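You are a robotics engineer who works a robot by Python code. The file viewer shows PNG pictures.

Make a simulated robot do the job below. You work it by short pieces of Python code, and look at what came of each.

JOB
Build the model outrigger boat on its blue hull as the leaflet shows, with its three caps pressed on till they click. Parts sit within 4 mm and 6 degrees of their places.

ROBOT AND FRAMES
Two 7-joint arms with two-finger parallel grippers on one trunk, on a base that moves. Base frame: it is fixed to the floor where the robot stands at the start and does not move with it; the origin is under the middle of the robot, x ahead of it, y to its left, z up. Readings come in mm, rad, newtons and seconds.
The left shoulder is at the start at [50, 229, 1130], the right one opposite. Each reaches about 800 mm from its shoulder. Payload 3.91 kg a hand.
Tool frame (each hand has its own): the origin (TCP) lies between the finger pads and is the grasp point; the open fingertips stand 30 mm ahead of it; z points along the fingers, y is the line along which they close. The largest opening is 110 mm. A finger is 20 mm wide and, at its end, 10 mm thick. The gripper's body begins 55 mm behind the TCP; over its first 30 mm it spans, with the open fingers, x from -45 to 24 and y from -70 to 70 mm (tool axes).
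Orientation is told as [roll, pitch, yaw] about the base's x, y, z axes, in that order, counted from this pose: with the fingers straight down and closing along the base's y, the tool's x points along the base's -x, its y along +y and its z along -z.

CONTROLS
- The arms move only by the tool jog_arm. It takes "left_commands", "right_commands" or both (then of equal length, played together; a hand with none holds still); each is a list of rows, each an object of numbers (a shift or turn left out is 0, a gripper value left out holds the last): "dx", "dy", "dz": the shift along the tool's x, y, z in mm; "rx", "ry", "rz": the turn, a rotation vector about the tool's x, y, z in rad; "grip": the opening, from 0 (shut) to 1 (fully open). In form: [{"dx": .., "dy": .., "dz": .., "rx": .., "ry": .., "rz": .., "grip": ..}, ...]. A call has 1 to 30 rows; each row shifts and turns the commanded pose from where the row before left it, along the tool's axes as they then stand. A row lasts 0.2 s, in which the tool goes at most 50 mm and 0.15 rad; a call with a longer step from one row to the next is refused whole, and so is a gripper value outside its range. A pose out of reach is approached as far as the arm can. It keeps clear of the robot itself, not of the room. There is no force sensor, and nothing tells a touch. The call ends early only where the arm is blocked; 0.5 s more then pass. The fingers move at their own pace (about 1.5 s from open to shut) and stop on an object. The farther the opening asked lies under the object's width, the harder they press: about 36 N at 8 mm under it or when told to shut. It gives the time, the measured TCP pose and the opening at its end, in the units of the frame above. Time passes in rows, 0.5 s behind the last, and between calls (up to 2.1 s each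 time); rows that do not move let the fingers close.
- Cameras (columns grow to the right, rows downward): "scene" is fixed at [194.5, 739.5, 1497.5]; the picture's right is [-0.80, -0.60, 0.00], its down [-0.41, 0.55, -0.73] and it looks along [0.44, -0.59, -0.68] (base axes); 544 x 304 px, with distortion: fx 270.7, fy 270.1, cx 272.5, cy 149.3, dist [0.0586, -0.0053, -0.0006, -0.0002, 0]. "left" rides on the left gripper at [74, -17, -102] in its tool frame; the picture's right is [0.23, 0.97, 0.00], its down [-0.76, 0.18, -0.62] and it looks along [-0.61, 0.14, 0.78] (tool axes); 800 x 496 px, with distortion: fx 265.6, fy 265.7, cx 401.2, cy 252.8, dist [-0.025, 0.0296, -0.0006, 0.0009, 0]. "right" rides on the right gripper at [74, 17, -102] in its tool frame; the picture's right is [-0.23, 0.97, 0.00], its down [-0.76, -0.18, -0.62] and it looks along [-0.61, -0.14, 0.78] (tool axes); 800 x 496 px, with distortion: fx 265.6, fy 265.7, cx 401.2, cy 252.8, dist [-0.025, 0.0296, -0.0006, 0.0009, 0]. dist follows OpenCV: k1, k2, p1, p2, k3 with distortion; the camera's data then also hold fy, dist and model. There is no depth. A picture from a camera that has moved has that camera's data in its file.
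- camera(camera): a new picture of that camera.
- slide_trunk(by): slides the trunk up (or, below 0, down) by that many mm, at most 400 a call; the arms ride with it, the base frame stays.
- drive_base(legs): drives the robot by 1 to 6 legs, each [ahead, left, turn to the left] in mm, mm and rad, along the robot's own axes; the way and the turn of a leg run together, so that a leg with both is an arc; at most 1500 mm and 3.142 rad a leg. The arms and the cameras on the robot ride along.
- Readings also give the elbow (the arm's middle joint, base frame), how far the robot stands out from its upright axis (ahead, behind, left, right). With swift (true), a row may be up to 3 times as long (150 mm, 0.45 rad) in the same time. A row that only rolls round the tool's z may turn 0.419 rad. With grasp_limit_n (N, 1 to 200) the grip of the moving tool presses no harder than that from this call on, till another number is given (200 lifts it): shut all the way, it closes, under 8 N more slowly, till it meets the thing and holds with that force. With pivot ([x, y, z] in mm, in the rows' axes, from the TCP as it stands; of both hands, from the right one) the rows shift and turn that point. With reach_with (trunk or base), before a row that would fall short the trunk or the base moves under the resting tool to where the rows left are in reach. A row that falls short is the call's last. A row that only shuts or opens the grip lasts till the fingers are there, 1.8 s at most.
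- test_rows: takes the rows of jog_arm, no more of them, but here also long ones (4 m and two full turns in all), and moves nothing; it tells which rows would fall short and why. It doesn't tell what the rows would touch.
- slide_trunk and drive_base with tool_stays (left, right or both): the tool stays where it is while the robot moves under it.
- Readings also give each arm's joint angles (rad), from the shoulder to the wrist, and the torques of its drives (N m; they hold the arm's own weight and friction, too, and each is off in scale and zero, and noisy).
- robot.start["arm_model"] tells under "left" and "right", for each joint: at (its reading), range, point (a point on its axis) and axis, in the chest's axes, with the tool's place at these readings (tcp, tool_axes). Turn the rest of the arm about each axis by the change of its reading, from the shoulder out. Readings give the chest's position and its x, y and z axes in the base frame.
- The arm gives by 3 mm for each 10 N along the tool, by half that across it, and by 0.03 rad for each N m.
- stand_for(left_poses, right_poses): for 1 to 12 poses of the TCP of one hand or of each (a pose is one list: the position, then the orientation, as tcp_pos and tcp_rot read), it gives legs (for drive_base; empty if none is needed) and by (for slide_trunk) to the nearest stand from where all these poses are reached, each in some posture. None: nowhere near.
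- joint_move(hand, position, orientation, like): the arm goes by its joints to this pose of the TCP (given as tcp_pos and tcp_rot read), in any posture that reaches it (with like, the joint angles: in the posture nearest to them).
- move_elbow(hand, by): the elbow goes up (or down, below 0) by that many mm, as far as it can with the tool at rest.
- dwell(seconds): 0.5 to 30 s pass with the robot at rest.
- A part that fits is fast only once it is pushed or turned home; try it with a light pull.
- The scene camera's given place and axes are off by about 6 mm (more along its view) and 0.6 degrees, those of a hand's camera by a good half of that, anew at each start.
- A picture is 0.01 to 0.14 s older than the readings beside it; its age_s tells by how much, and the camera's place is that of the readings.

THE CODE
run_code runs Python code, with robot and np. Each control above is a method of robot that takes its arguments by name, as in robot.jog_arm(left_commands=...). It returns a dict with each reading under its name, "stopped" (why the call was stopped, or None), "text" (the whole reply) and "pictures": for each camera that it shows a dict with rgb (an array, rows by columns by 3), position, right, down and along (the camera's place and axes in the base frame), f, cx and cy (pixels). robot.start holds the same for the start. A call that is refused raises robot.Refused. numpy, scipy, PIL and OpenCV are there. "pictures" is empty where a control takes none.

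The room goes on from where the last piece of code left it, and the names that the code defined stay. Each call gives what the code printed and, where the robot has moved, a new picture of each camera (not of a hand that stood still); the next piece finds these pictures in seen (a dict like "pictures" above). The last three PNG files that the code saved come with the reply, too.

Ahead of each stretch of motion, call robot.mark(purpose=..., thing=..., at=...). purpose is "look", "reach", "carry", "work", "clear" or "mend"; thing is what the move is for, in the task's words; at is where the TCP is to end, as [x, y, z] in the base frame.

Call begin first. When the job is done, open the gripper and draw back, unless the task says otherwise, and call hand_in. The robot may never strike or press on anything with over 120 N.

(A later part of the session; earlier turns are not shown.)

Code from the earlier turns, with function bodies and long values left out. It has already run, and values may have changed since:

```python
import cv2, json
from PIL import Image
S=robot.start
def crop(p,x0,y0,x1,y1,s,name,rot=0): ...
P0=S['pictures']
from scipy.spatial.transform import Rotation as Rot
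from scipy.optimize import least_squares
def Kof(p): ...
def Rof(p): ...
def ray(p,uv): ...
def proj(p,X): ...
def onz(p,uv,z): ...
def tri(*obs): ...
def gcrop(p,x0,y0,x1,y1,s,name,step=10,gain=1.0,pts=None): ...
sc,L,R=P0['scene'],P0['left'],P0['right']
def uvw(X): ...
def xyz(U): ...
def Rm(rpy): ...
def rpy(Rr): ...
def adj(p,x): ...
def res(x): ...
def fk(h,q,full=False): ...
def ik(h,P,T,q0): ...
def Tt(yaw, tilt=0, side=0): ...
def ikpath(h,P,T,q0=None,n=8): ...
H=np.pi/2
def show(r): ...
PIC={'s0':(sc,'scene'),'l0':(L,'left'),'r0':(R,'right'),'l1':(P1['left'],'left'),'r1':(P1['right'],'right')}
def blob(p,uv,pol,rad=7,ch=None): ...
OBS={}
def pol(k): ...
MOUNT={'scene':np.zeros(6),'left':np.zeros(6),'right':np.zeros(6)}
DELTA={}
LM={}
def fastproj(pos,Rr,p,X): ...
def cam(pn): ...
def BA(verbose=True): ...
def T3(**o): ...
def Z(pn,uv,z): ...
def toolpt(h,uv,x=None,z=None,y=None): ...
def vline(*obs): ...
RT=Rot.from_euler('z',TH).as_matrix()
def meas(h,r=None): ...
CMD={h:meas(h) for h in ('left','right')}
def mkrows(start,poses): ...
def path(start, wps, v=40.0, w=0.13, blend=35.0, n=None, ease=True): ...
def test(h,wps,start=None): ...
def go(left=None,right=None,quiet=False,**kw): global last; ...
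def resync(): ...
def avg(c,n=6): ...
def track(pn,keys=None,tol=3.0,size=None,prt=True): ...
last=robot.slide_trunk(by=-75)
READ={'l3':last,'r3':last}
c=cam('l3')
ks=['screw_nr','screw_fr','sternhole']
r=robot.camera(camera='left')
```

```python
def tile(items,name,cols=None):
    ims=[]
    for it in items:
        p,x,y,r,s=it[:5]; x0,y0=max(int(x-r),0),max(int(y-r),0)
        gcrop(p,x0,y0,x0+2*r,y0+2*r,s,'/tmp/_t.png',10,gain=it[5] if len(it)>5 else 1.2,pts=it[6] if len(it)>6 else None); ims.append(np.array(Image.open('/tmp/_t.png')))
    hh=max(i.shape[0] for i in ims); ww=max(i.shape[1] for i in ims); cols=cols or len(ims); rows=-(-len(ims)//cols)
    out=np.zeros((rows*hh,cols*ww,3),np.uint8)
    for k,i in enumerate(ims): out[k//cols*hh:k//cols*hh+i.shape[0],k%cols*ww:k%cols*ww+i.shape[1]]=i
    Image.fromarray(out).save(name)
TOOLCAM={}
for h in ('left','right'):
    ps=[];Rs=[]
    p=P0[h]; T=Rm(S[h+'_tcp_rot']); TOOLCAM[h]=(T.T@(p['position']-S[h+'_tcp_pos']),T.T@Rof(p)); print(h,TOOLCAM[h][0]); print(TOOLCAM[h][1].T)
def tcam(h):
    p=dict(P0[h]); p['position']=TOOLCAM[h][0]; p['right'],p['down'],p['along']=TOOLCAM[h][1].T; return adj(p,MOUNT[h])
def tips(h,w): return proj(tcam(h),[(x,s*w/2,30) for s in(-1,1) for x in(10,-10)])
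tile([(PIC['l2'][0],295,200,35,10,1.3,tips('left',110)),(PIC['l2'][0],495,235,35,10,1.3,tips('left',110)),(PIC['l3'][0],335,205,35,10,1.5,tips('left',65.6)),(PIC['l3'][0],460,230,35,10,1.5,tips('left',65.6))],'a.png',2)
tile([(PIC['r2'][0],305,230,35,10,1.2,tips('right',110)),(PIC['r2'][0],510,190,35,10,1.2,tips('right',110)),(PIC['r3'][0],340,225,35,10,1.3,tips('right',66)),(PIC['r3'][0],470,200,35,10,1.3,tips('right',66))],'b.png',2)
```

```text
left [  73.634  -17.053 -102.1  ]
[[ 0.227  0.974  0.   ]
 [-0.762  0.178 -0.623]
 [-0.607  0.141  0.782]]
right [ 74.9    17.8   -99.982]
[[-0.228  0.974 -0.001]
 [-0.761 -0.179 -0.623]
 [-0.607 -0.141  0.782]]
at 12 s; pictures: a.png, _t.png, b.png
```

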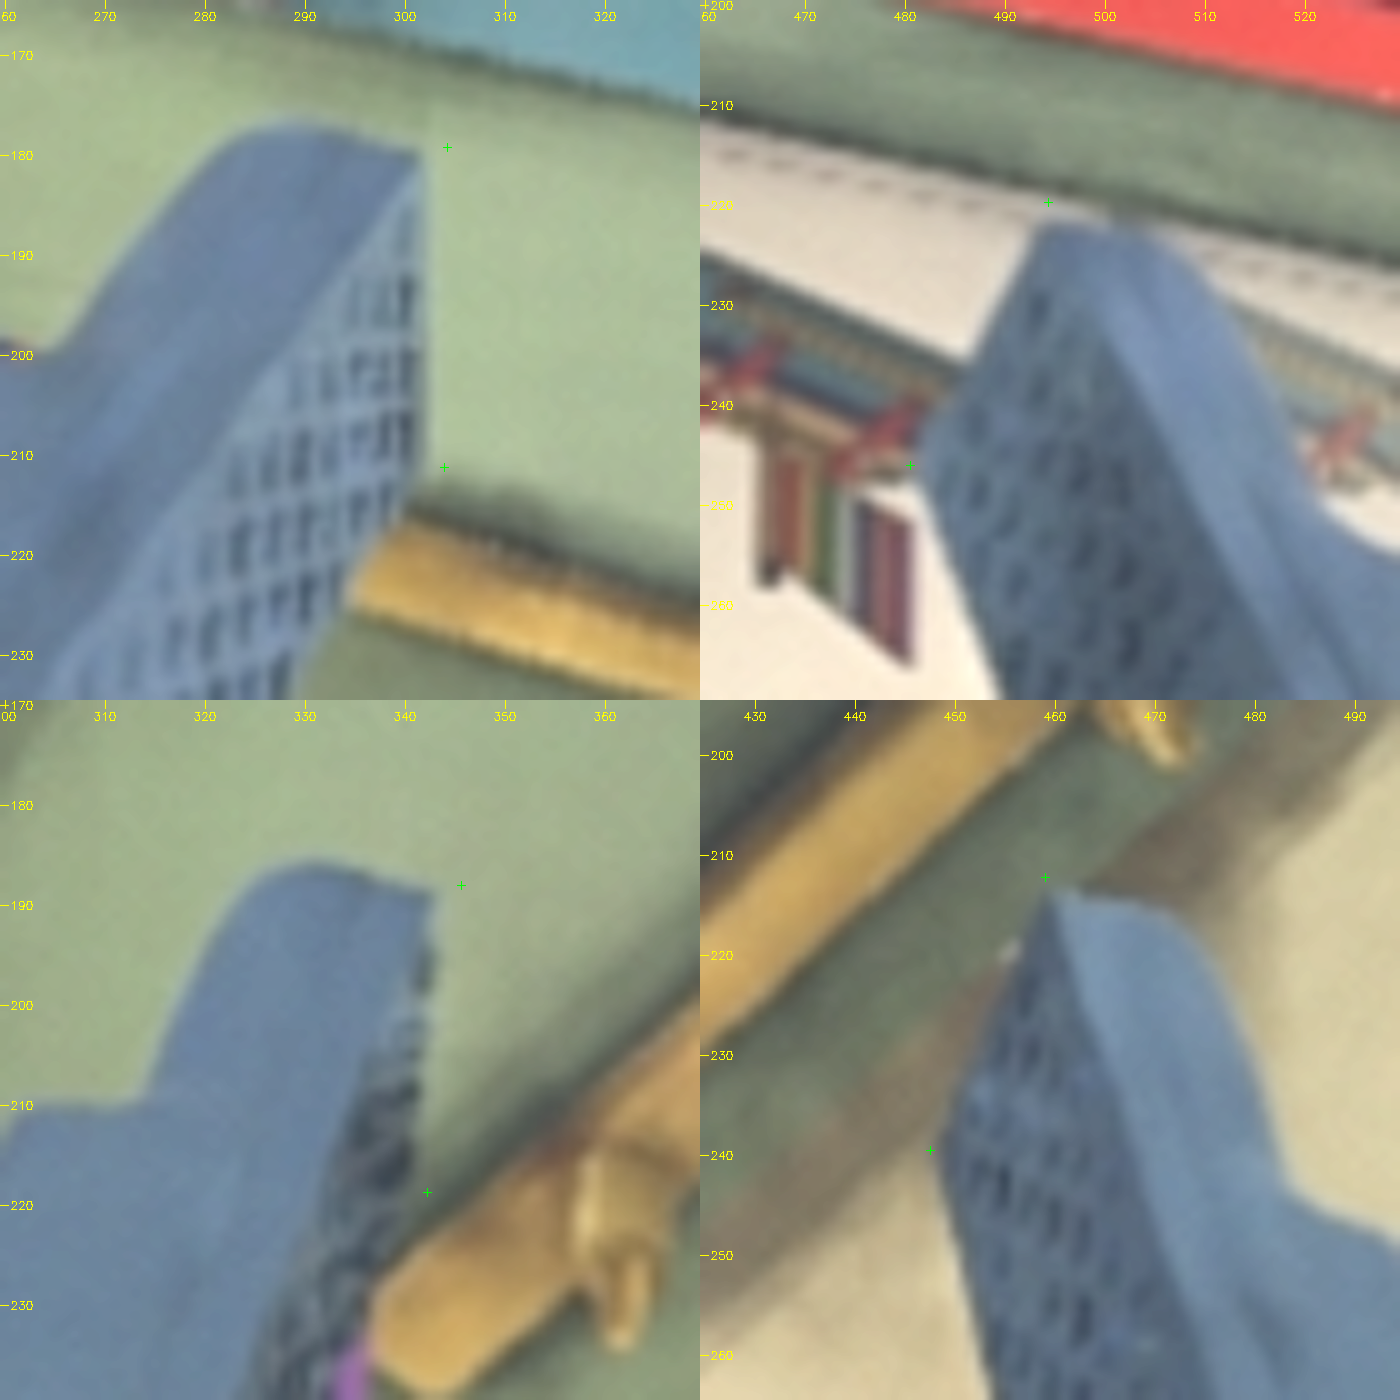

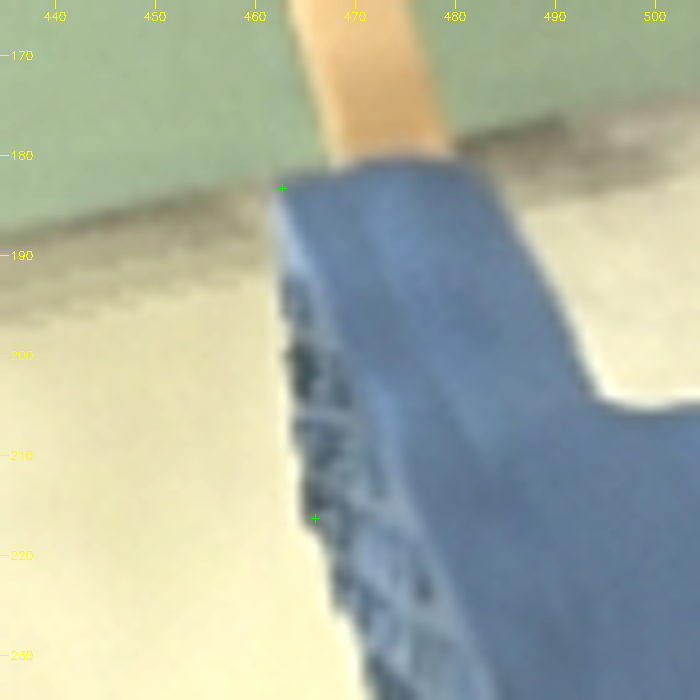

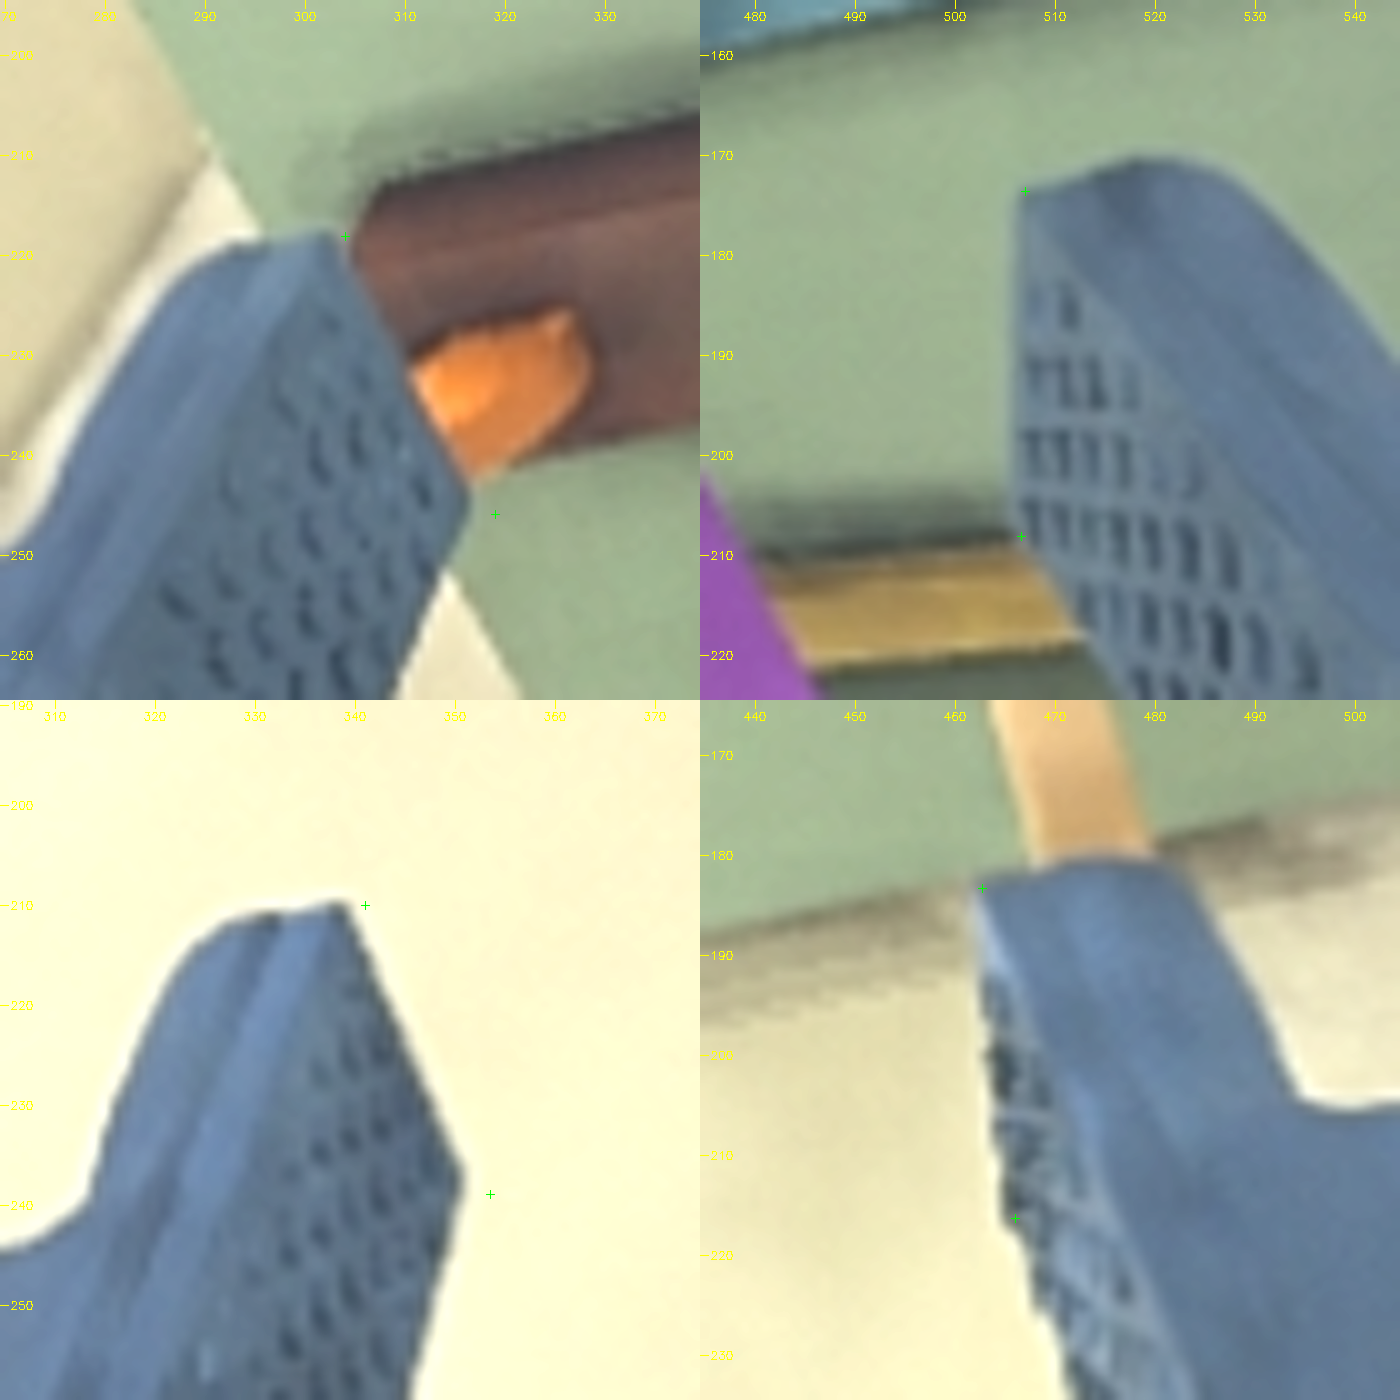

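```python
for pn,(p,c) in PIC.items():
    if c=='scene': continue
    T=Rof(p)@np.array([[.2272,.9738,0],[-.7617,.1777,-.623],[-.6067,.1415,.7822]])*1 if c=='left' else Rof(p)@np.array([[-.2272,.9738,0],[-.7617,-.1777,-.623],[-.6067,-.1415,.7822]])
    t=p['position']-T@np.array([74,-17 if c=='left' else 17,-102])
    print(pn,t.round(1),uvw(t).round(1),rpy(T).round(4))
print(CMD['left'][0],rpy(RT@CMD['left'][1]),CMD['right'][0],rpy(RT@CMD['right'][1]))
print(last['text'])
for h in ('left','right'):
    p,T=fk(h,np.array(last[h+'_joint angles'])); A=np.array(last['chest axes']).T
    print(h,A@p+last['chest position'],rpy(A@T))
```

```text
l0 [ 310.7  166.8 1115. ] [ 340.3   92.6 1115. ] [-0.     0.     0.002]
r0 [ 336.7  -98.3 1102.8] [ 306.  -171.5 1102.8] [ 0.002 -0.    -0.001]
l1 [ 470.3  276.5 1115.6] [ 520.5  163.6 1115.6] [-0.     0.002  0.223]
r1 [ 553.7   23.9 1103.2] [ 544.9 -101.2 1103.2] [0.003 0.001 0.22 ]
l2 [ 537.8  111.8 1114.9] [ 549.2  -12.1 1114.9] [-0.     0.     0.228]
r2 [ 622.5 -138.9 1102.6] [ 575.3 -275.3 1102.6] [ 0.002 -0.001  0.226]
l3 [743.   80.9 985.1] [742.2 -88.3 985.1] [ 0.088 -0.043 -0.877]
r3 [ 711.1 -317.8 1008.6] [ 621.4 -469.7 1008.6] [-0.003 -0.449  0.232]
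[740. -90. 985.] [ 0.089 -0.045 -0.875] [ 620. -470. 1010.] [ 0.    -0.45   0.227]
t: 12.3
left_tcp_pos: [742.1, 81.9, 983.3]
left_tcp_rot: [0.091, -0.044, -0.878]
left_gripper_width: 65.6
left_joint angles: [1.805, 0.44, -1.524, 1.51, 1.688, -1.684, -0.023]
left_joint torques: [15.35, -0.95, 8.47, -1.69, -0.06, 0.32, 0.0]
left_elbow: [520.1, 287.4, 1119.0]
right_tcp_pos: [710.7, -317.1, 1008.9]
right_tcp_rot: [0.0, -0.448, 0.232]
right_gripper_width: 66.0
right_joint angles: [1.74, 1.323, -1.244, 2.292, -1.585, 1.658, -2.189]
right_joint torques: [6.81, -2.54, 5.96, -1.76, -0.51, -0.19, 0.04]
right_elbow: [528.8, -598.8, 1073.8]
left joints allow a turn about the tool's z of: [2.967, -2.967]
right joints allow a turn about the tool's z of: [5.061, -0.698]
trunk travel left (down, up): [-275.0, 228.0]
robot x, y, heading: [267.6, -117.1, 0.226]
stands out: [558.0, 295.0, 405.0, 589.0]
chest position: [272.7, -120.6, 1053.8]
chest axes: [[0.9742, 0.2258, 0.0], [-0.2258, 0.9742, -0.0001], [0.0, 0.0001, 1.0]]
left [742.532  80.66  983.662] [ 0.087 -0.043 -0.876]
right [ 711.827 -318.668 1009.622] [-0.003 -0.448  0.233]
at 12 s; pictures: none, as the robot has not moved
```

```python
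def orth(M): u,s,vt=np.linalg.svd(M); return u@vt
TOOLCAM={'left':(np.array([74.,-17,-102]),orth(np.array([[.2272,.9738,0],[-.7617,.1777,-.623],[-.6067,.1415,.7822]]).T)),
         'right':(np.array([74.,17,-102]),orth(np.array([[-.2272,.9738,0],[-.7617,-.1777,-.623],[-.6067,-.1415,.7822]]).T))}
FING={'left':[(1,-1,110,(301.8,179.7)),(-1,-1,110,(301.6,211.5)),(1,1,110,(493.3,222.3)),(-1,1,110,(481.2,245.3)),(1,-1,65.8,(343,189.2)),(1,1,65.8,(459.6,213.7)),(-1,1,65.8,(448.2,239.5))],
      'right':[(1,-1,110,(302.5,217.7)),(-1,-1,110,(316.5,244.5)),(1,1,110,(506.3,173.3)),(-1,1,110,(505.7,207.3)),(1,-1,66,(338.7,209.6)),(-1,-1,66,(350.9,237)),(1,1,66,(461.8,182.5)),(-1,1,66,(465,216.5))]}
NUI=np.zeros(6); SP,SR=0.6,0.0012
def tcam(h):
    p=dict(P0[h]); p['position']=TOOLCAM[h][0]+NUI[3:]*[1,1 if h=='right' else -1,1]; p['right'],p['down'],p['along']=TOOLCAM[h][1].T; return adj(p,MOUNT[h])
def BA(verbose=True):
    global NUI
    ks=[k for k in OBS if len(OBS[k])>=2]; pns=[pn for pn in PIC if any(pn in OBS[k] for k in ks)]
    for k in ks:
        if k not in LM: LM[k]=tri(*[(cam(pn),uv) for pn,uv in OBS[k].items()])[0]
    cs=['scene','left','right']; no=24+6*len(pns)
    idx={pn:[i for i,k in enumerate(ks) if pn in OBS[k]] for pn in pns}
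    UV={pn:np.array([OBS[ks[i]][pn] for i in idx[pn]]) for pn in pns}; RR={pn:Rof(PIC[pn][0]) for pn in pns}
    def f(x):
        r=[x[:3]/4,x[3:6]/.007,x[6:9]/2.5,x[9:12]/.004,x[12:15]/2.5,x[15:18]/.004,x[18:24]/[.5,.7,.7,.3,.3,.3]]; X=x[no:].reshape(-1,3)
        for h in ('left','right'):
            m=x[6*cs.index(h):6*cs.index(h)+6]; t,Rr=TOOLCAM[h]; t=t+x[21:24]*[1,1 if h=='right' else -1,1]
            F=np.array([(a*(10+x[18]),b*(w/2+x[19]),30+x[20]) for a,b,w,_ in FING[h]])
            r.append(((fastproj(t+Rr@m[:3],Rr@Rot.from_rotvec(m[3:]).as_matrix(),P0[h],F)-[q[3] for q in FING[h]])/.5).ravel())
        for j,pn in enumerate(pns):
            p,c=PIC[pn]; d=x[24+6*j:30+6*j]; m=x[6*cs.index(c):6*cs.index(c)+6]+d
            r+= [d[:3]/SP,d[3:]/SR]
            e=((fastproj(p['position']+RR[pn]@m[:3],RR[pn]@Rot.from_rotvec(m[3:]).as_matrix(),p,X[idx[pn]])-UV[pn])/.2).ravel()
            r.append(np.sign(e)*np.sqrt(8*(np.sqrt(1+e*e/4)-1)))
        return np.concatenate(r)
    x0=np.r_[np.concatenate([MOUNT[c] for c in cs]),NUI,np.concatenate([DELTA.get(pn,np.zeros(6)) for pn in pns]),np.concatenate([LM[k] for k in ks])]
    s=least_squares(f,x0,x_scale='jac',max_nfev=12)
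    sd=np.sqrt(np.diag(np.linalg.inv(s.jac.T@s.jac))); NUI=s.x[18:24]
    for i,c in enumerate(cs): MOUNT[c]=s.x[6*i:6*i+6]
    for j,pn in enumerate(pns): DELTA[pn]=s.x[24+6*j:30+6*j]
    for i,k in enumerate(ks): LM[k]=s.x[no+3*i:no+3*i+3]
    if verbose:
        print('nui',NUI.round(2))
        for i,c in enumerate(cs): print(c,MOUNT[c][:3].round(2),(MOUNT[c][3:]*1000).round(1),'sd',sd[6*i:6*i+3].round(2),(sd[6*i+3:6*i+6]*1000).round(1))
        for pn in pns[-8:]:
            e=np.linalg.norm(proj(cam(pn),[LM[ks[i]] for i in idx[pn]])-UV[pn],axis=1)
            print(pn,DELTA[pn][:3].round(2),(DELTA[pn][3:]*1000).round(1),'n',len(e),'rms %.2f max %.2f'%(np.sqrt((e**2).mean()),e.max()),ks[idx[pn][e.argmax()]])
        if verbose>1:
            for i,k in enumerate(ks): print(k,uvw(LM[k]).round(1),sd[no+3*i:no+3*i+3].round(1))
BA(2)
print('near L pin',T3(l3=(450.2,159.8),l2=(342,248),r1=(448.7,254.5)))
print('near R pin',T3(l3=(361.7,233.5),l1=(171.5,221.3)))
print('far L pin',T3(l3=(471.8,200.5),l2=(330.6,269),r1=(444,277.3)))
print('far R pin',T3(l3=(398.2,266),l1=(174,251.6),r2=(452.5,265.5)))
print('near L end',T3(l3=(483.5,119.5),l2=(368,247),r1=(472,243)),'far L end',T3(l3=(499.5,160),l2=(357,264),r1=(465.5,264)))
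print('far R end',T3(l3=(381,270),l1=(158.5,239)))
print('table corner',T3(l2=(129,230.5),r2=(333,284.5),r3=(388,197)),T3(l2=(738,64),l1=(607,60),l0=(602,142)))
```

```text
nui [-0.32  0.59 -0.19  0.01  0.2   0.04]
scene [ 1.05  3.48 -1.13] [-2.5  0.4 -9.2] sd [2.88 2.9  2.45] [3.  2.9 2.8]
left [ 1.32 -1.26 -4.57] [ 0.2 -0.4 -2.5] sd [0.38 0.59 0.91] [1.9 1.6 1.3]
right [-0.62 -0.99  3.64] [-4.7 -0.7  4. ] sd [0.38 0.58 0.89] [2.  1.6 1.2]
s0 [ 0.02  0.08 -0.03] [-0.1  0.  -0.3] n 14 rms 0.10 max 0.19 b1_r
l0 [-0.3   0.24 -0.11] [-0.4 -0.4 -0.4] n 7 rms 0.09 max 0.12 screw_fl
r0 [0.21 0.46 0.16] [-0.7 -0.6  1.2] n 10 rms 0.14 max 0.20 screw_fr
l1 [ 0.28 -0.11  0.25] [ 0.1 -0.1 -0.1] n 13 rms 0.12 max 0.19 b1_m
r1 [-0.21  0.14  0.06] [-0.1  0.4  0.1] n 13 rms 0.12 max 0.27 screw_fr
l2 [ 0.32 -0.09  0.14] [-0.1  0.6 -0.5] n 14 rms 0.08 max 0.13 b2_m
r2 [-0.69  0.38 -0.23] [-0.2 -0.3  0.1] n 6 rms 0.08 max 0.12 b2_r
l3 [-0.1  -0.88 -0.3 ] [ 1.  -0.2  0.7] n 3 rms 0.07 max 0.09 sternhole
screw_nl [497.9  81.2 752.7] [0.8 0.6 1.4]
screw_nr [ 497.6 -228.9  753. ] [0.7 0.6 1.4]
screw_fl [617.9  81.1 752.7] [0.8 0.6 1.4]
screw_fr [ 617.6 -229.1  752.8] [0.8 0.6 1.5]
masthole [557.7 -98.9 800.1] [0.7 0.5 1.3]
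sternhole [ 557.7 -223.9  799.9] [0.7 0.5 1.3]
b1_r [596.  186.1 760.2] [0.8 0.7 1.5]
b1_m [596.2 291.4 760. ] [0.9 0.9 1.6]
b1_l [596.1 396.5 760.6] [1.  1.1 1.7]
b2_r [655.2 183.2 759.5] [0.9 0.7 1.5]
b2_m [655.  288.2 760. ] [1.  0.9 1.6]
b2_l [655.2 393.6 760.1] [1.  1.1 1.8]
rack_r [623.2 211.1 742.7] [0.9 0.8 1.6]
rack_l [623.3 371.7 743.4] [1.  1.1 1.8]
near L pin (array([823.5, -70.8, 786.6]), [0.4, 0.8, 0.7])
near R pin (array([ 804.3, -223.1,  785.1]), [0.0, 0.0])
far L pin (array([885. , -89.4, 788.3]), [1.3, 0.4, 1.6])
far R pin (array([ 884.8, -240. ,  787. ]), [1.1, 1.7, 0.8])
near L end (array([836. , -17.6, 749.9]), [0.4, 1.1, 1.0]) far L end (array([897.3, -35.4, 744. ]), [0.4, 0.8, 0.6])
far R end (array([ 899.9, -303.3,  738.7]), [0.6, 0.6])
table corner (array([ 925.4, -533.2,  736.3]), [1.6, 0.5, 1.1]) (array([397.9, 446.8, 734.2]), [2.1, 0.4, 1.8])
at 12 s; pictures: none, as the robot has not moved
```

```python
def box(x0,x1,y0,y1,z0,z1):
    c=[np.array([x,y,z],float) for x in(x0,x1) for y in(y0,y1) for z in(z0,z1)]
    return [np.array([c[i],c[j]]) for i in range(8) for j in range(i+1,8) if bin(i^j).count('1')==1]
def circ(x,y,z,r,n=24):
    a=np.linspace(0,2*np.pi,n+1); return [np.c_[x+r*np.cos(a),y+r*np.sin(a),z+0*a]]
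def rect(x0,x1,y0,y1,z): return [np.array([(x0,y0,z),(x1,y0,z),(x1,y1,z),(x0,y1,z),(x0,y0,z)],float)]
def place(polys,t,Rr=np.eye(3)):
    if np.isscalar(Rr): Rr=Rot.from_euler('z',Rr).as_matrix()
    return [p@Rr.T+t for p in polys]
def dense(p,step=6):
    out=[p[0]]
    for a,b in zip(p[:-1],p[1:]):
        n=max(1,int(np.linalg.norm(b-a)/step)); out+=[a+(b-a)*(i+1)/n for i in range(n)]
    return np.array(out)
def ucam(pn):
    c=cam(pn); q=dict(c); q['position']=uvw(c['position'])
    for k in ('right','down','along'): q[k]=uvw(c[k])
    return q
def ovl(c,polys,x0,y0,x1,y1,s,gain=1.3,col=(0,255,0),step=10,alpha=.7):
    if isinstance(c,str): c=ucam(c)
    x0,y0,x1,y1=max(int(x0),0),max(int(y0),0),int(x1),int(y1)
    im=cv2.resize(c['rgb'][y0:y1,x0:x1],None,fx=s,fy=s,interpolation=cv2.INTER_CUBIC); im=np.clip(im*float(gain),0,255).astype(np.uint8); o=im.copy()
    for p in polys:
        cc=col
        if isinstance(p,tuple): p,cc=p
        p=dense(p); Xc=(p-c['position'])@Rof(c); p=p[(Xc[:,2]>10)&(np.abs(Xc[:,0])<2*Xc[:,2])&(np.abs(Xc[:,1])<2*Xc[:,2])]
        if len(p)<2: continue
        uv=((proj(c,p)-[x0,y0]+.5)*s-.5)*16; cv2.polylines(o,[uv.round().astype(np.int32)],False,cc,1,cv2.LINE_AA,4)
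    im=cv2.addWeighted(o,alpha,im,1-alpha,0)
    for x in range((x0+step-1)//step*step,x1,step):
        X=int((x-x0+.5)*s); cv2.line(im,(X,0),(X,8),(255,255,0),1); cv2.putText(im,str(x),(X-12,20),0,.38,(255,255,0),1)
    for y in range((y0+step-1)//step*step,y1,step):
        Y=int((y-y0+.5)*s); cv2.line(im,(0,Y),(8,Y),(255,255,0),1); cv2.putText(im,str(y),(10,Y+4),0,.38,(255,255,0),1)
    return im
def at(c,polys,X,r,px=700,**kw):
    cc=ucam(c) if isinstance(c,str) else c
    u,v=proj(cc,X)[0]; return ovl(cc,polys,u-r,v-r,int(u-r)+2*r,int(v-r)+2*r,max(1,px//(2*r)),**kw)
def save(ims,name,cols=None):
    if not isinstance(ims,list): ims=[ims]
    hh=max(i.shape[0] for i in ims); ww=max(i.shape[1] for i in ims); cols=cols or len(ims); rows=-(-len(ims)//cols)
    out=np.zeros((rows*hh,cols*ww,3),np.uint8)
    for k,i in enumerate(ims): out[k//cols*hh:k//cols*hh+i.shape[0],k%cols*ww:k%cols*ww+i.shape[1]]=i
    Image.fromarray(out).save(name)
FL=dict(L=260,w=16,h=14,zp=36,zt=52)
def floatm():
    m=box(-FL['w']/2,FL['w']/2,-FL['L']/2,FL['L']/2,0,FL['h'])
    for s in(-75,75): m+=circ(0,s,FL['h'],6)+circ(0,s,FL['zp'],6)+circ(0,s,FL['zt'],1.5)
    return m
ZT=735
fn=place(floatm(),(814.3,-146,ZT),-.122); ff=place(floatm(),(885.5,-164.5,ZT),-.003)
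save(ovl('l3',fn+ff,325,95,515,285,7,1.5),'a.png')
def cradle(u,v,sg,z=765,w=9,t=5,l=22):
    return [np.array([(u-w,v-sg*l,z),(u-w,v,z),(u+w,v,z),(u+w,v-sg*l,z),(u+w+t,v-sg*l,z),(u+w+t,v+sg*t,z),(u-w-t,v+sg*t,z),(u-w-t,v-sg*l,z),(u-w,v-sg*l,z)],float)]
def cradles(z=768,**k): return sum([cradle(557.7+a*105,-74+b*131,b,z,**k) for a in(-1,1) for b in(-1,1)],[])
cr=cradles()
save([at('l3',cr,(662.7,-195,765),28),at('r2',cr,(662.7,-195,765),22),at('r2',cr,(662.7,47,765),28),at('r1',cr,(452.7,-195,765),28),at('l2',cr,(452.7,47,765),28),at('l2',cr,(662.7,47,765),22)],'b.png',3)
```

```text
at 12 s; pictures: a.png
```

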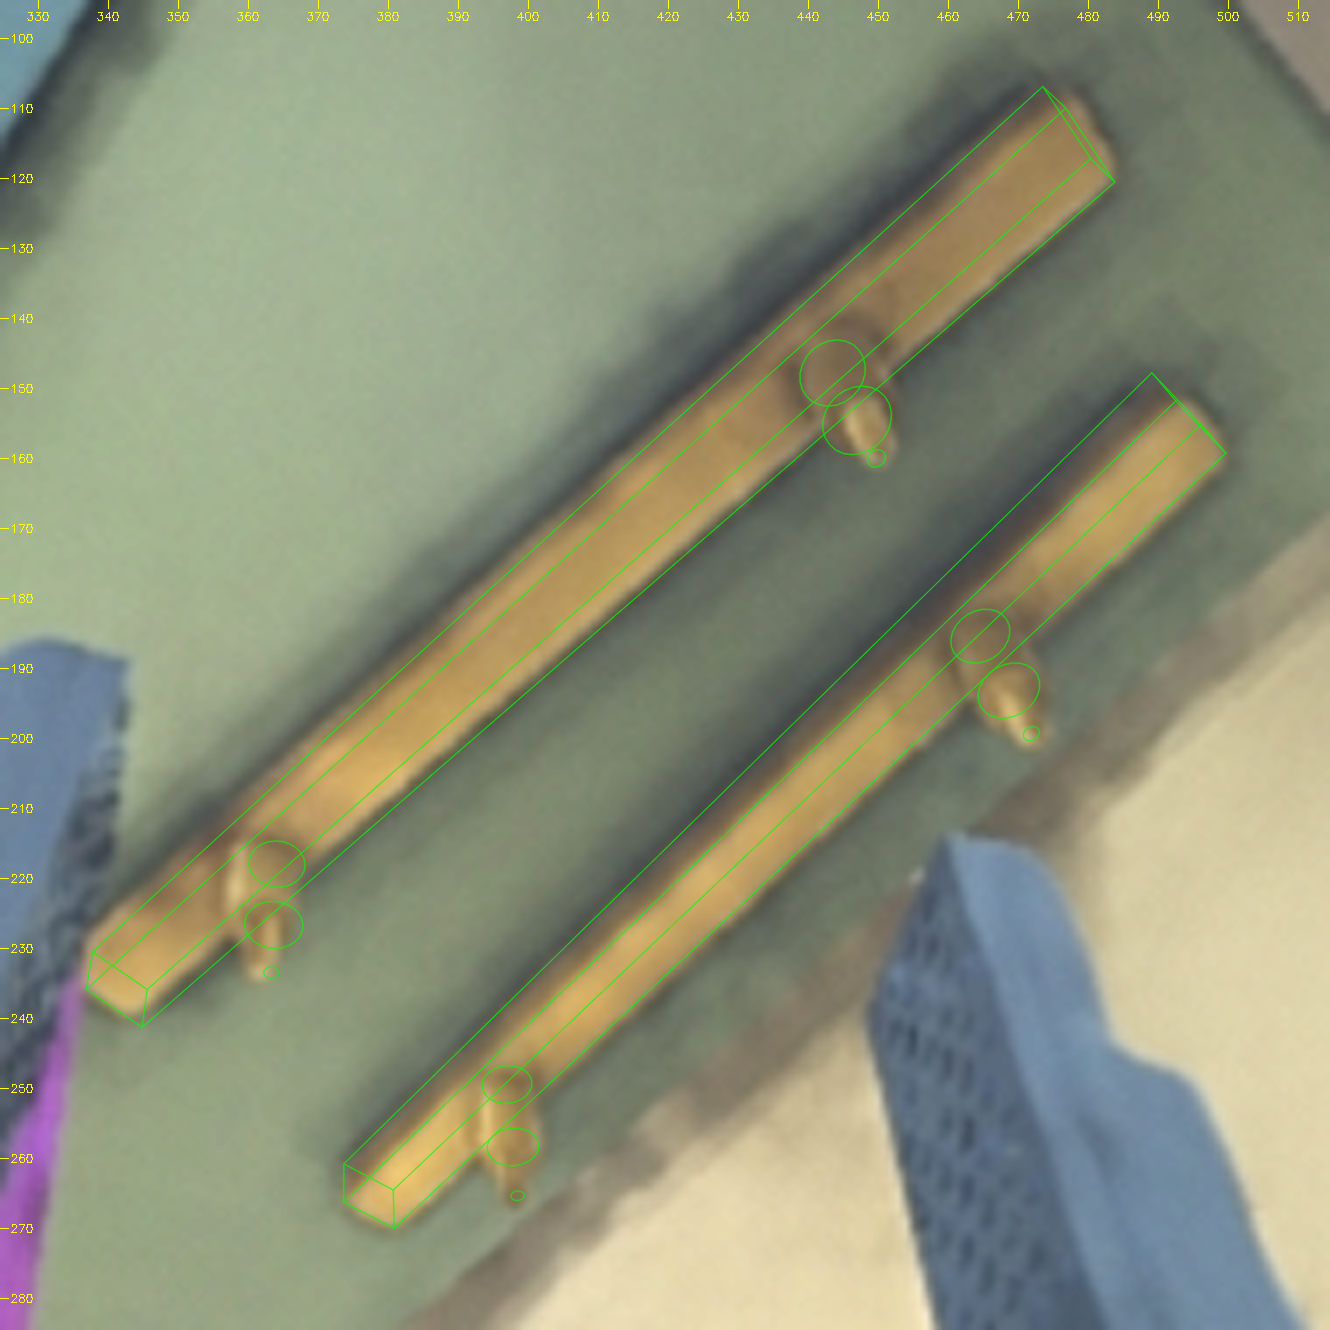

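```python
ims=[at('l3',cr,(662.7,-195,765),28,560),at('r2',cr,(662.7,-195,765),22,560),at('r2',cr,(662.7,47,765),28,560),at('r1',cr,(452.7,-195,765),28,560),at('l2',cr,(452.7,47,765),28,560),at('l2',cr,(662.7,47,765),22,560)]
save(ims,'b.png',3)
```

```text
at 12 s; pictures: b.png
```

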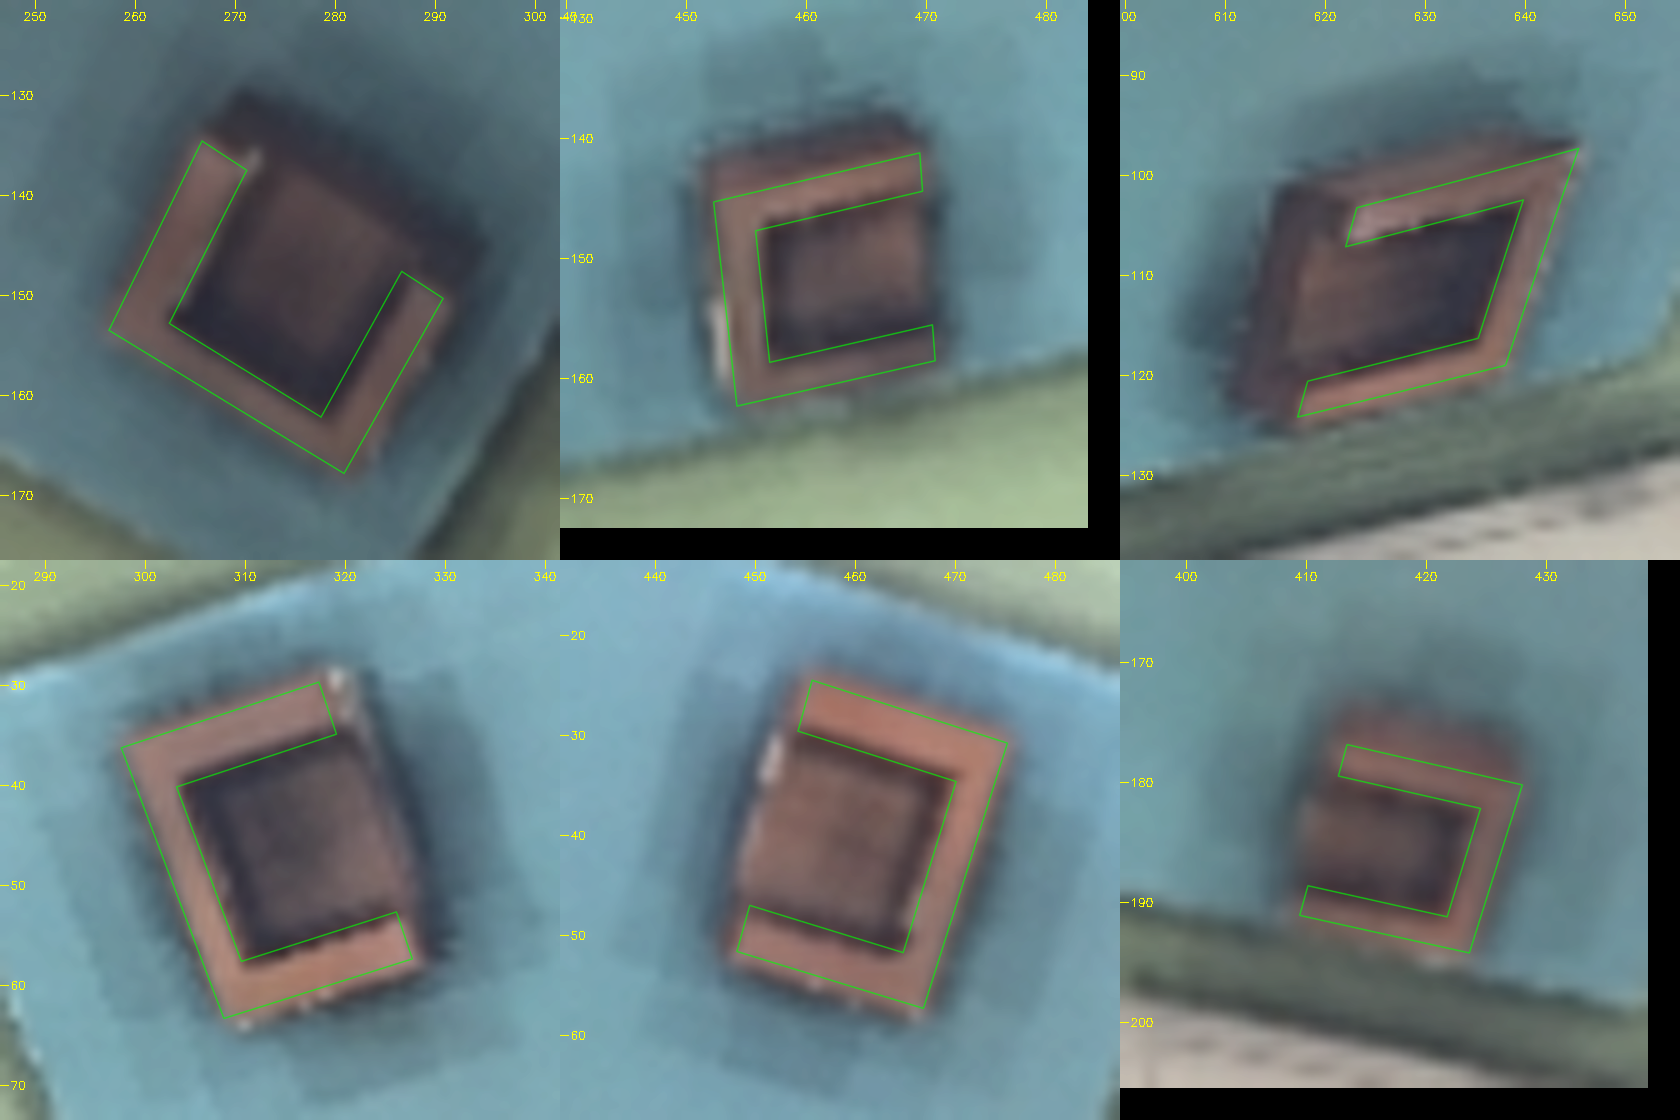

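```python
def gripm(w=66):
    m=box(-45,24,-53,53,-76,-55)+box(-10,10,w/2,w/2+10,-55,30)+box(-10,10,-w/2-10,-w/2,-55,30)
    for z in(-100,-135,-190): m+=circ(0,0,z,50)
    return m
gm=place(gripm(),*meas('left'))+place(gripm(),*meas('right'))
save([ovl('s3',gm,230,20,310,120,9,1.6,alpha=.5),ovl('s3',gm,305,0,385,70,9,1.4,alpha=.5)],'a.png')
print(test('left',[((860,-135,930),Tt(-H,.15)),((877,-140,830),Tt(-H,.15)),((883,-140,768),Tt(-H,.15)),((860,-140,1000),Tt(-H,.15))]))
```

```text
every row is in reach
at 12 s; pictures: scene, a.png
```

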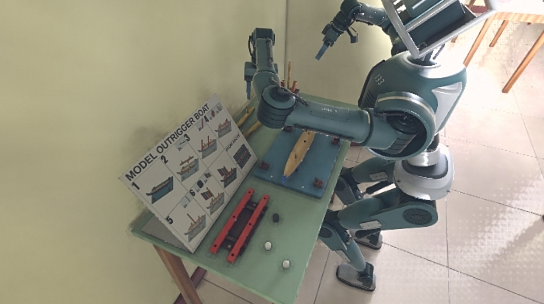

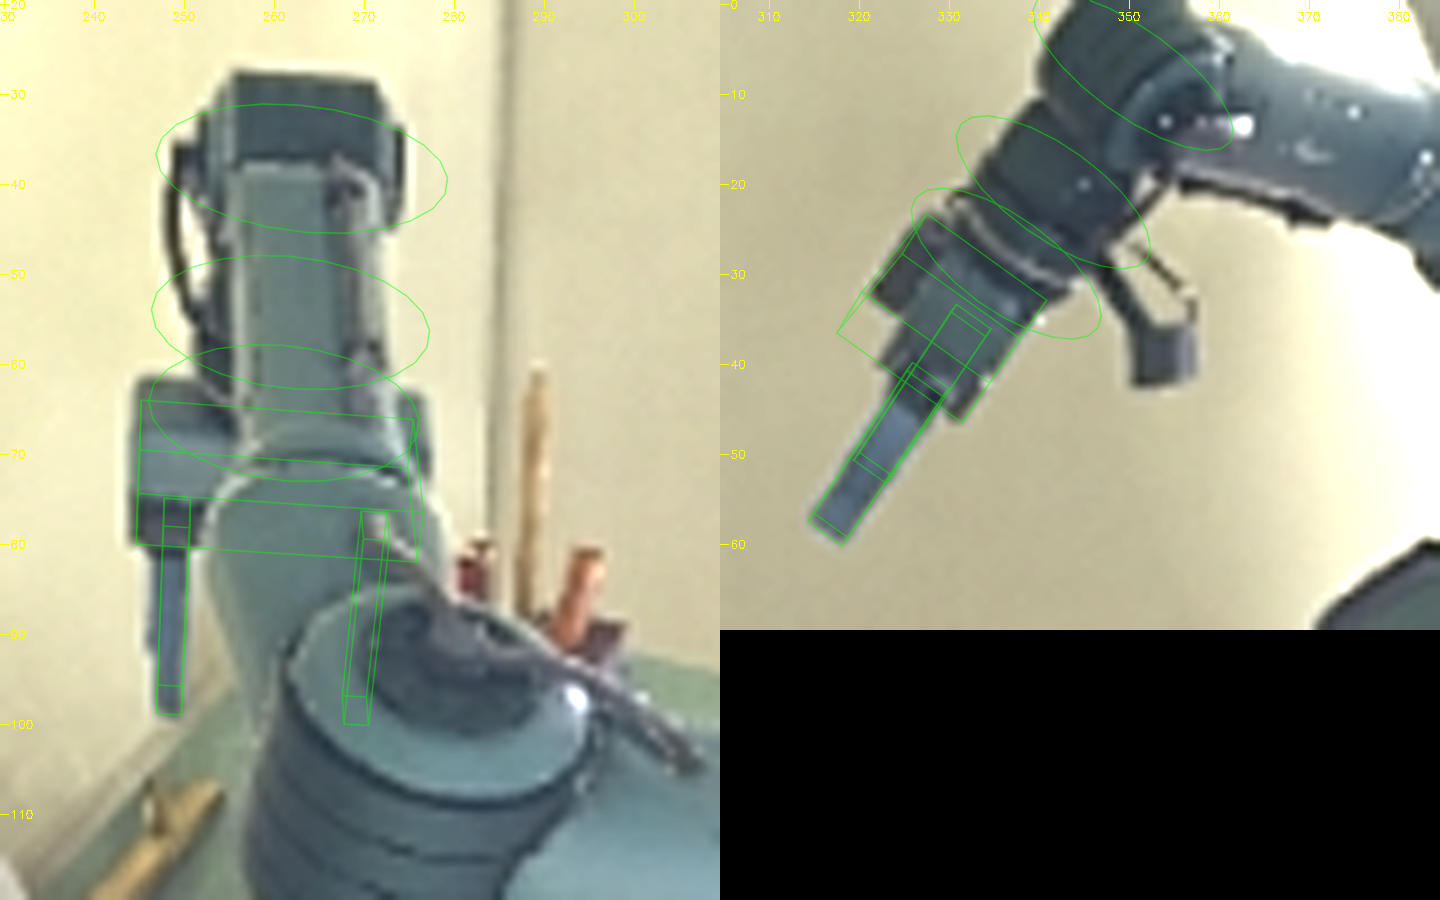

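```python
track('r3',prt=False)
print(vline(('r1',(230,261)),('r1',(36,495)),('s0',(284.6,60)),('s3',(285.6,30)),('l0',(148,273)),('l0',(1,388)),('r3',(279.5,70)),('r3',(238,325))))
print(vline(('l1',(529,216)),('l1',(745,495)),('l0',(567,225)),('l0',(799,459))))
print(test('left',[((860,-135,930),Tt(-H,.11)),((877,-140,830),Tt(-H,.11)),((883,-140,768),Tt(-H,.11)),((860,-140,1000),Tt(-H,.11))]))
```

```text
(array([ 939.2, -843.2]), array([ 1.8, -1.7, -0.4, -1.5,  0.5,  3.4,  0.5, -2.8]))
(array([939.3, 886. ]), array([-1.7,  1.7, -0.1,  0.1]))
every row is in reach
at 12 s; pictures: scene
```

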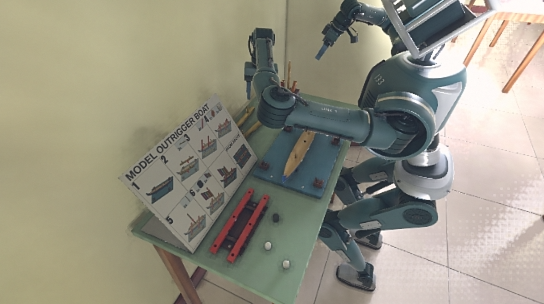

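```python
TF=Tt(-H,.13)
tipF=np.array([885.5,-148,739.]); gF=tipF-30*TF[:,2]
pre=gF-45*TF[:,2]
print(gF,test('left',[(pre,TF),(gF,TF)]))
robot.mark(purpose='reach',thing='far float',at=list(xyz(gF)))
go(left=path(CMD['left'],[((848,-140,935),TF,.32),(pre,TF)],v=42))
def snap(n,hs=('left',),tol=4,ba=True):
    for h in hs:
        pn=h[0]+str(n); PIC[pn]=(robot.camera(camera=h)['pictures'][h],h); READ[pn]=last; 
        if h!='scene': track(pn,tol=tol)
    if ba and any(h[0]+str(n) in OBS[k] for k in OBS for h in hs): BA(False)
snap(4)
save(ovl('l4',fn+ff,150,0,650,340,3,1.5,step=20),'a.png')
```

```text
[ 881.611 -148.     768.747] every row is in reach
left at [ 875.9 -145.3  812. ] err [ 0.1  2.7 -1.4] rot err [ 1.  4. -3.] w 36.1 q [ 1.49 -0.07 -1.6   0.53  1.48 -1.38 -0.96] t 14.3
l4 {}
at 14 s; pictures: scene, left, a.png
```

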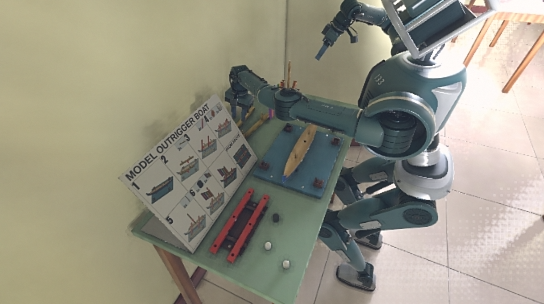

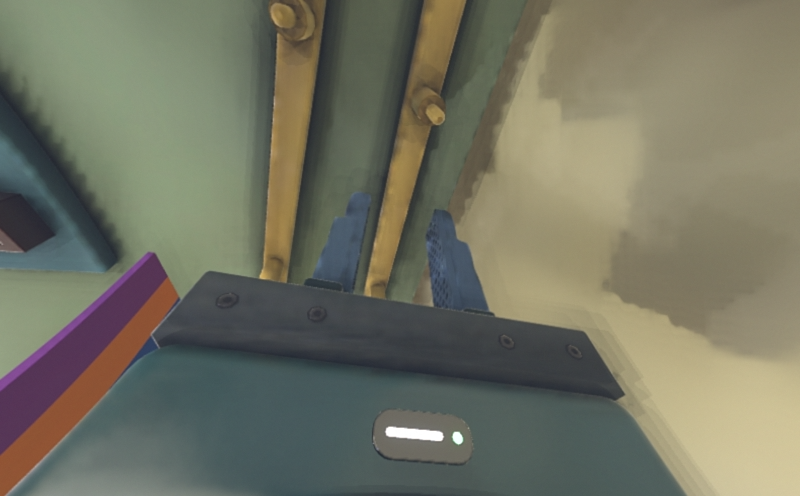

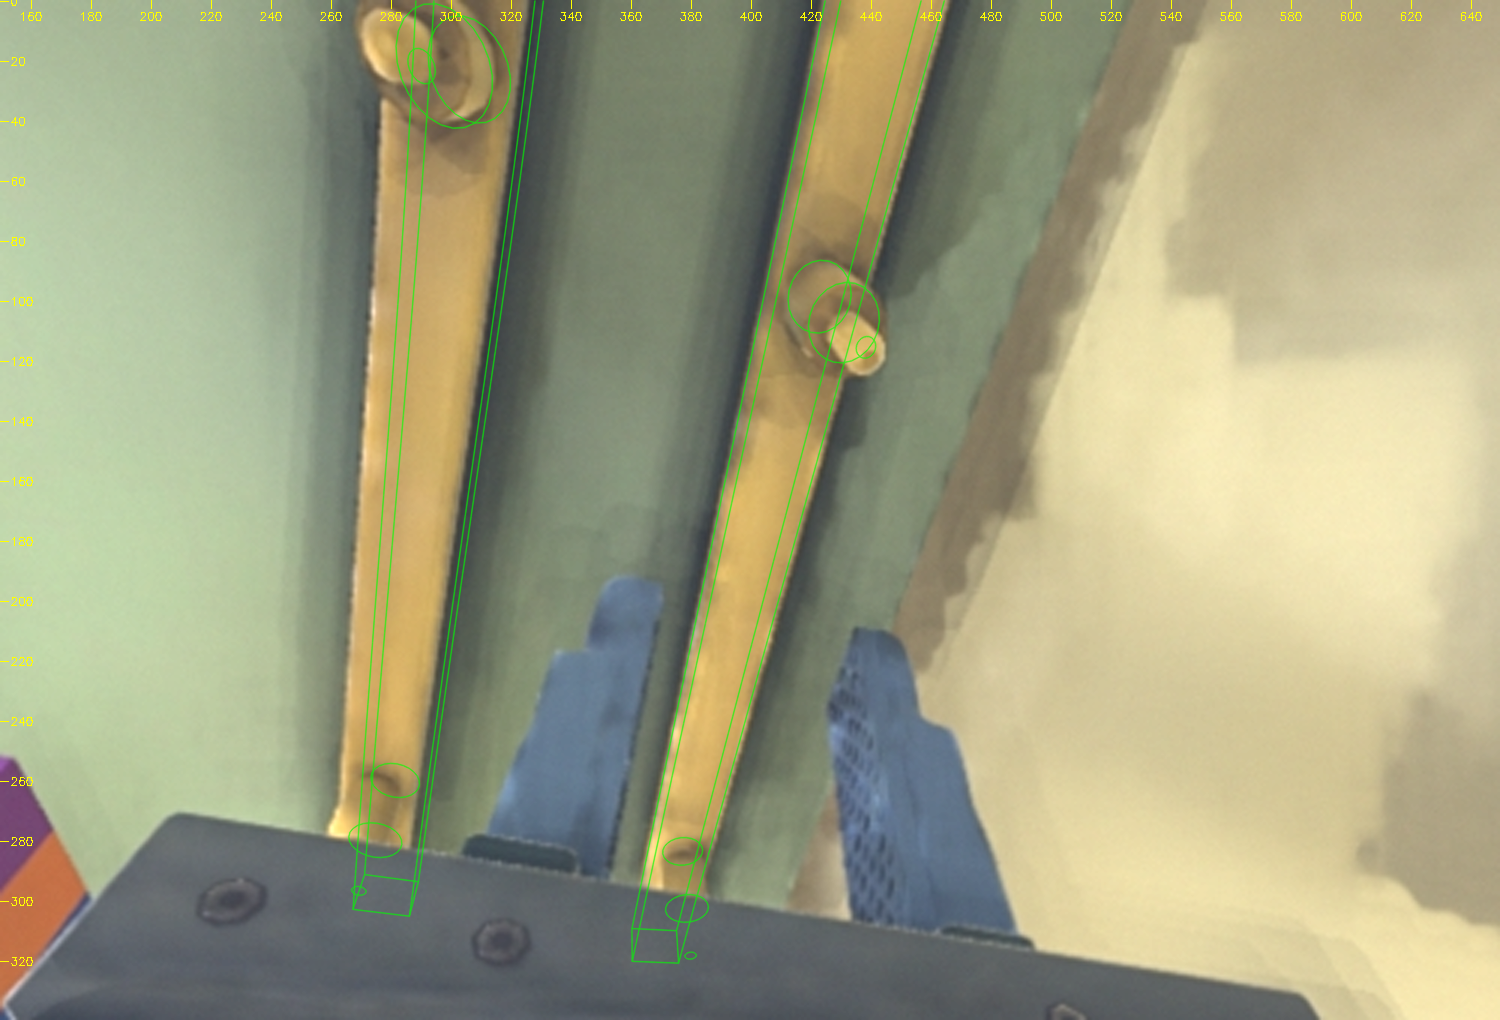

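```python
save([ovl('l4',[],255,0,335,60,9,1.5),ovl('l4',[],395,75,465,145,9,1.5)],'a.png')
print('near L pin',T3(l3=(450.2,159.8),l2=(342,248),r1=(448.7,254.5),l4=(279,13)),T3(l3=(450.2,159.8),l4=(279,13)))
print('far L pin',T3(l3=(471.8,200.5),l2=(330.6,269),r1=(444,277.3),l4=(437.8,119)),T3(l3=(471.8,200.5),l4=(437.8,119)))
c=ucam('l4'); print(c['position'])
t=tcam('left'); T=Rof(c)@Rof(t).T; print('tcp from camera',c['position']-T@t['position'])
print('sail corner',T3(l4=(151,252),r3=(666,68),r2=(475,201.5),r1=(383.5,235.3),l1=(184,199.5)))
```

```text
near L pin (array([820.9, -70.5, 790.1]), [1.2, 1.1, 0.1, 0.4]) (array([821.1, -70.2, 792.5]), [0.0, 0.0])
far L pin (array([885.6, -89.9, 787.8]), [1.0, 0.1, 2.0, 1.0]) (array([885.3, -90.3, 789.6]), [0.2, 0.2])
[847.019 -67.83  915.927]
tcp from camera [ 876.622 -145.967  814.117]
sail corner (array([ 747.1, -185. ,  788.3]), [2.2, 2.0, 1.5, 1.1, 0.7])
at 14 s; pictures: a.png
```

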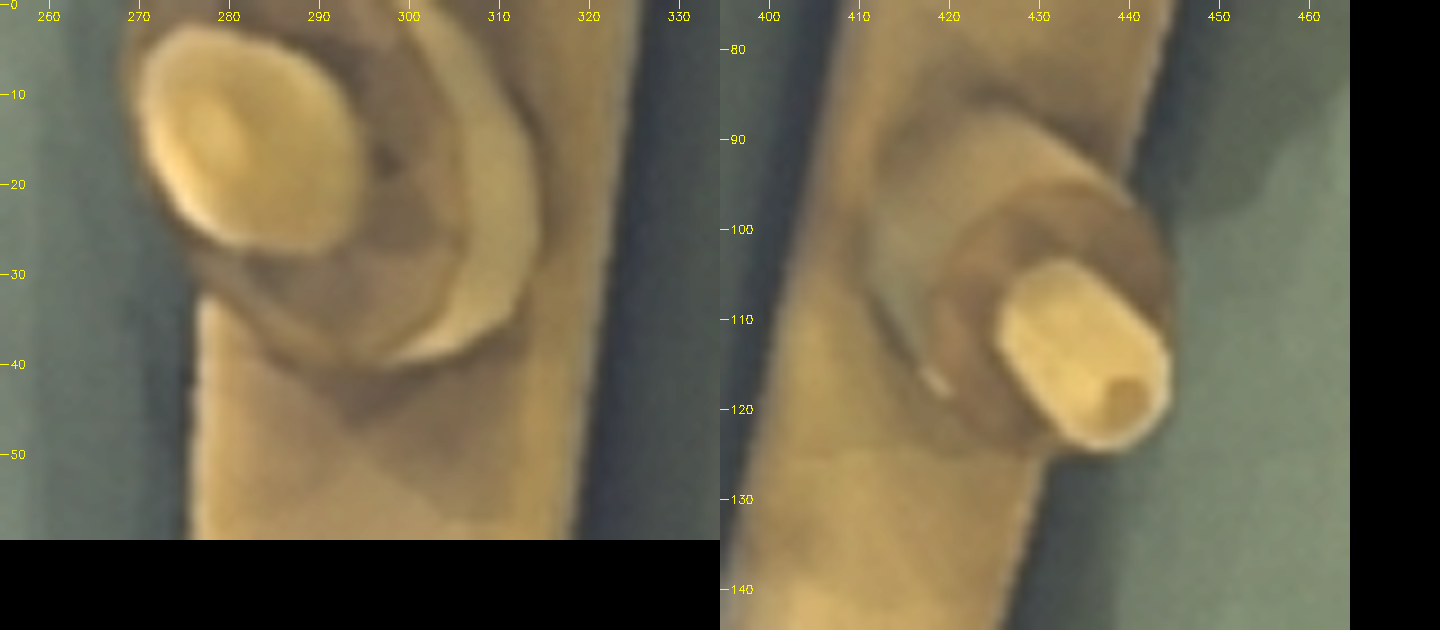

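```python
gF2=gF+[-.4,0,0]
go(left=path(CMD['left'],[(gF2,TF)],v=22))
go(left=[(gF2,TF,0.)])
snap(5)
save(ovl('l5',ff,250,40,550,320,5,1.5,step=20),'a.png')
```

```text
left at [ 881.4 -147.   773.5] err [0.2 1.  4.8] rot err [ 1.  2. -5.] w 35.4 q [ 1.41 -0.19 -1.59  0.29  1.45 -1.31 -1.08] t 15.3
left at [ 879.8 -147.4  772.8] err [-1.4  0.6  4.1] rot err [3. 8. 1.] w 16.9 q [ 1.41 -0.2  -1.59  0.27  1.46 -1.32 -1.08] t 16.1
l5 {}
at 16 s; pictures: scene, left, a.png
```

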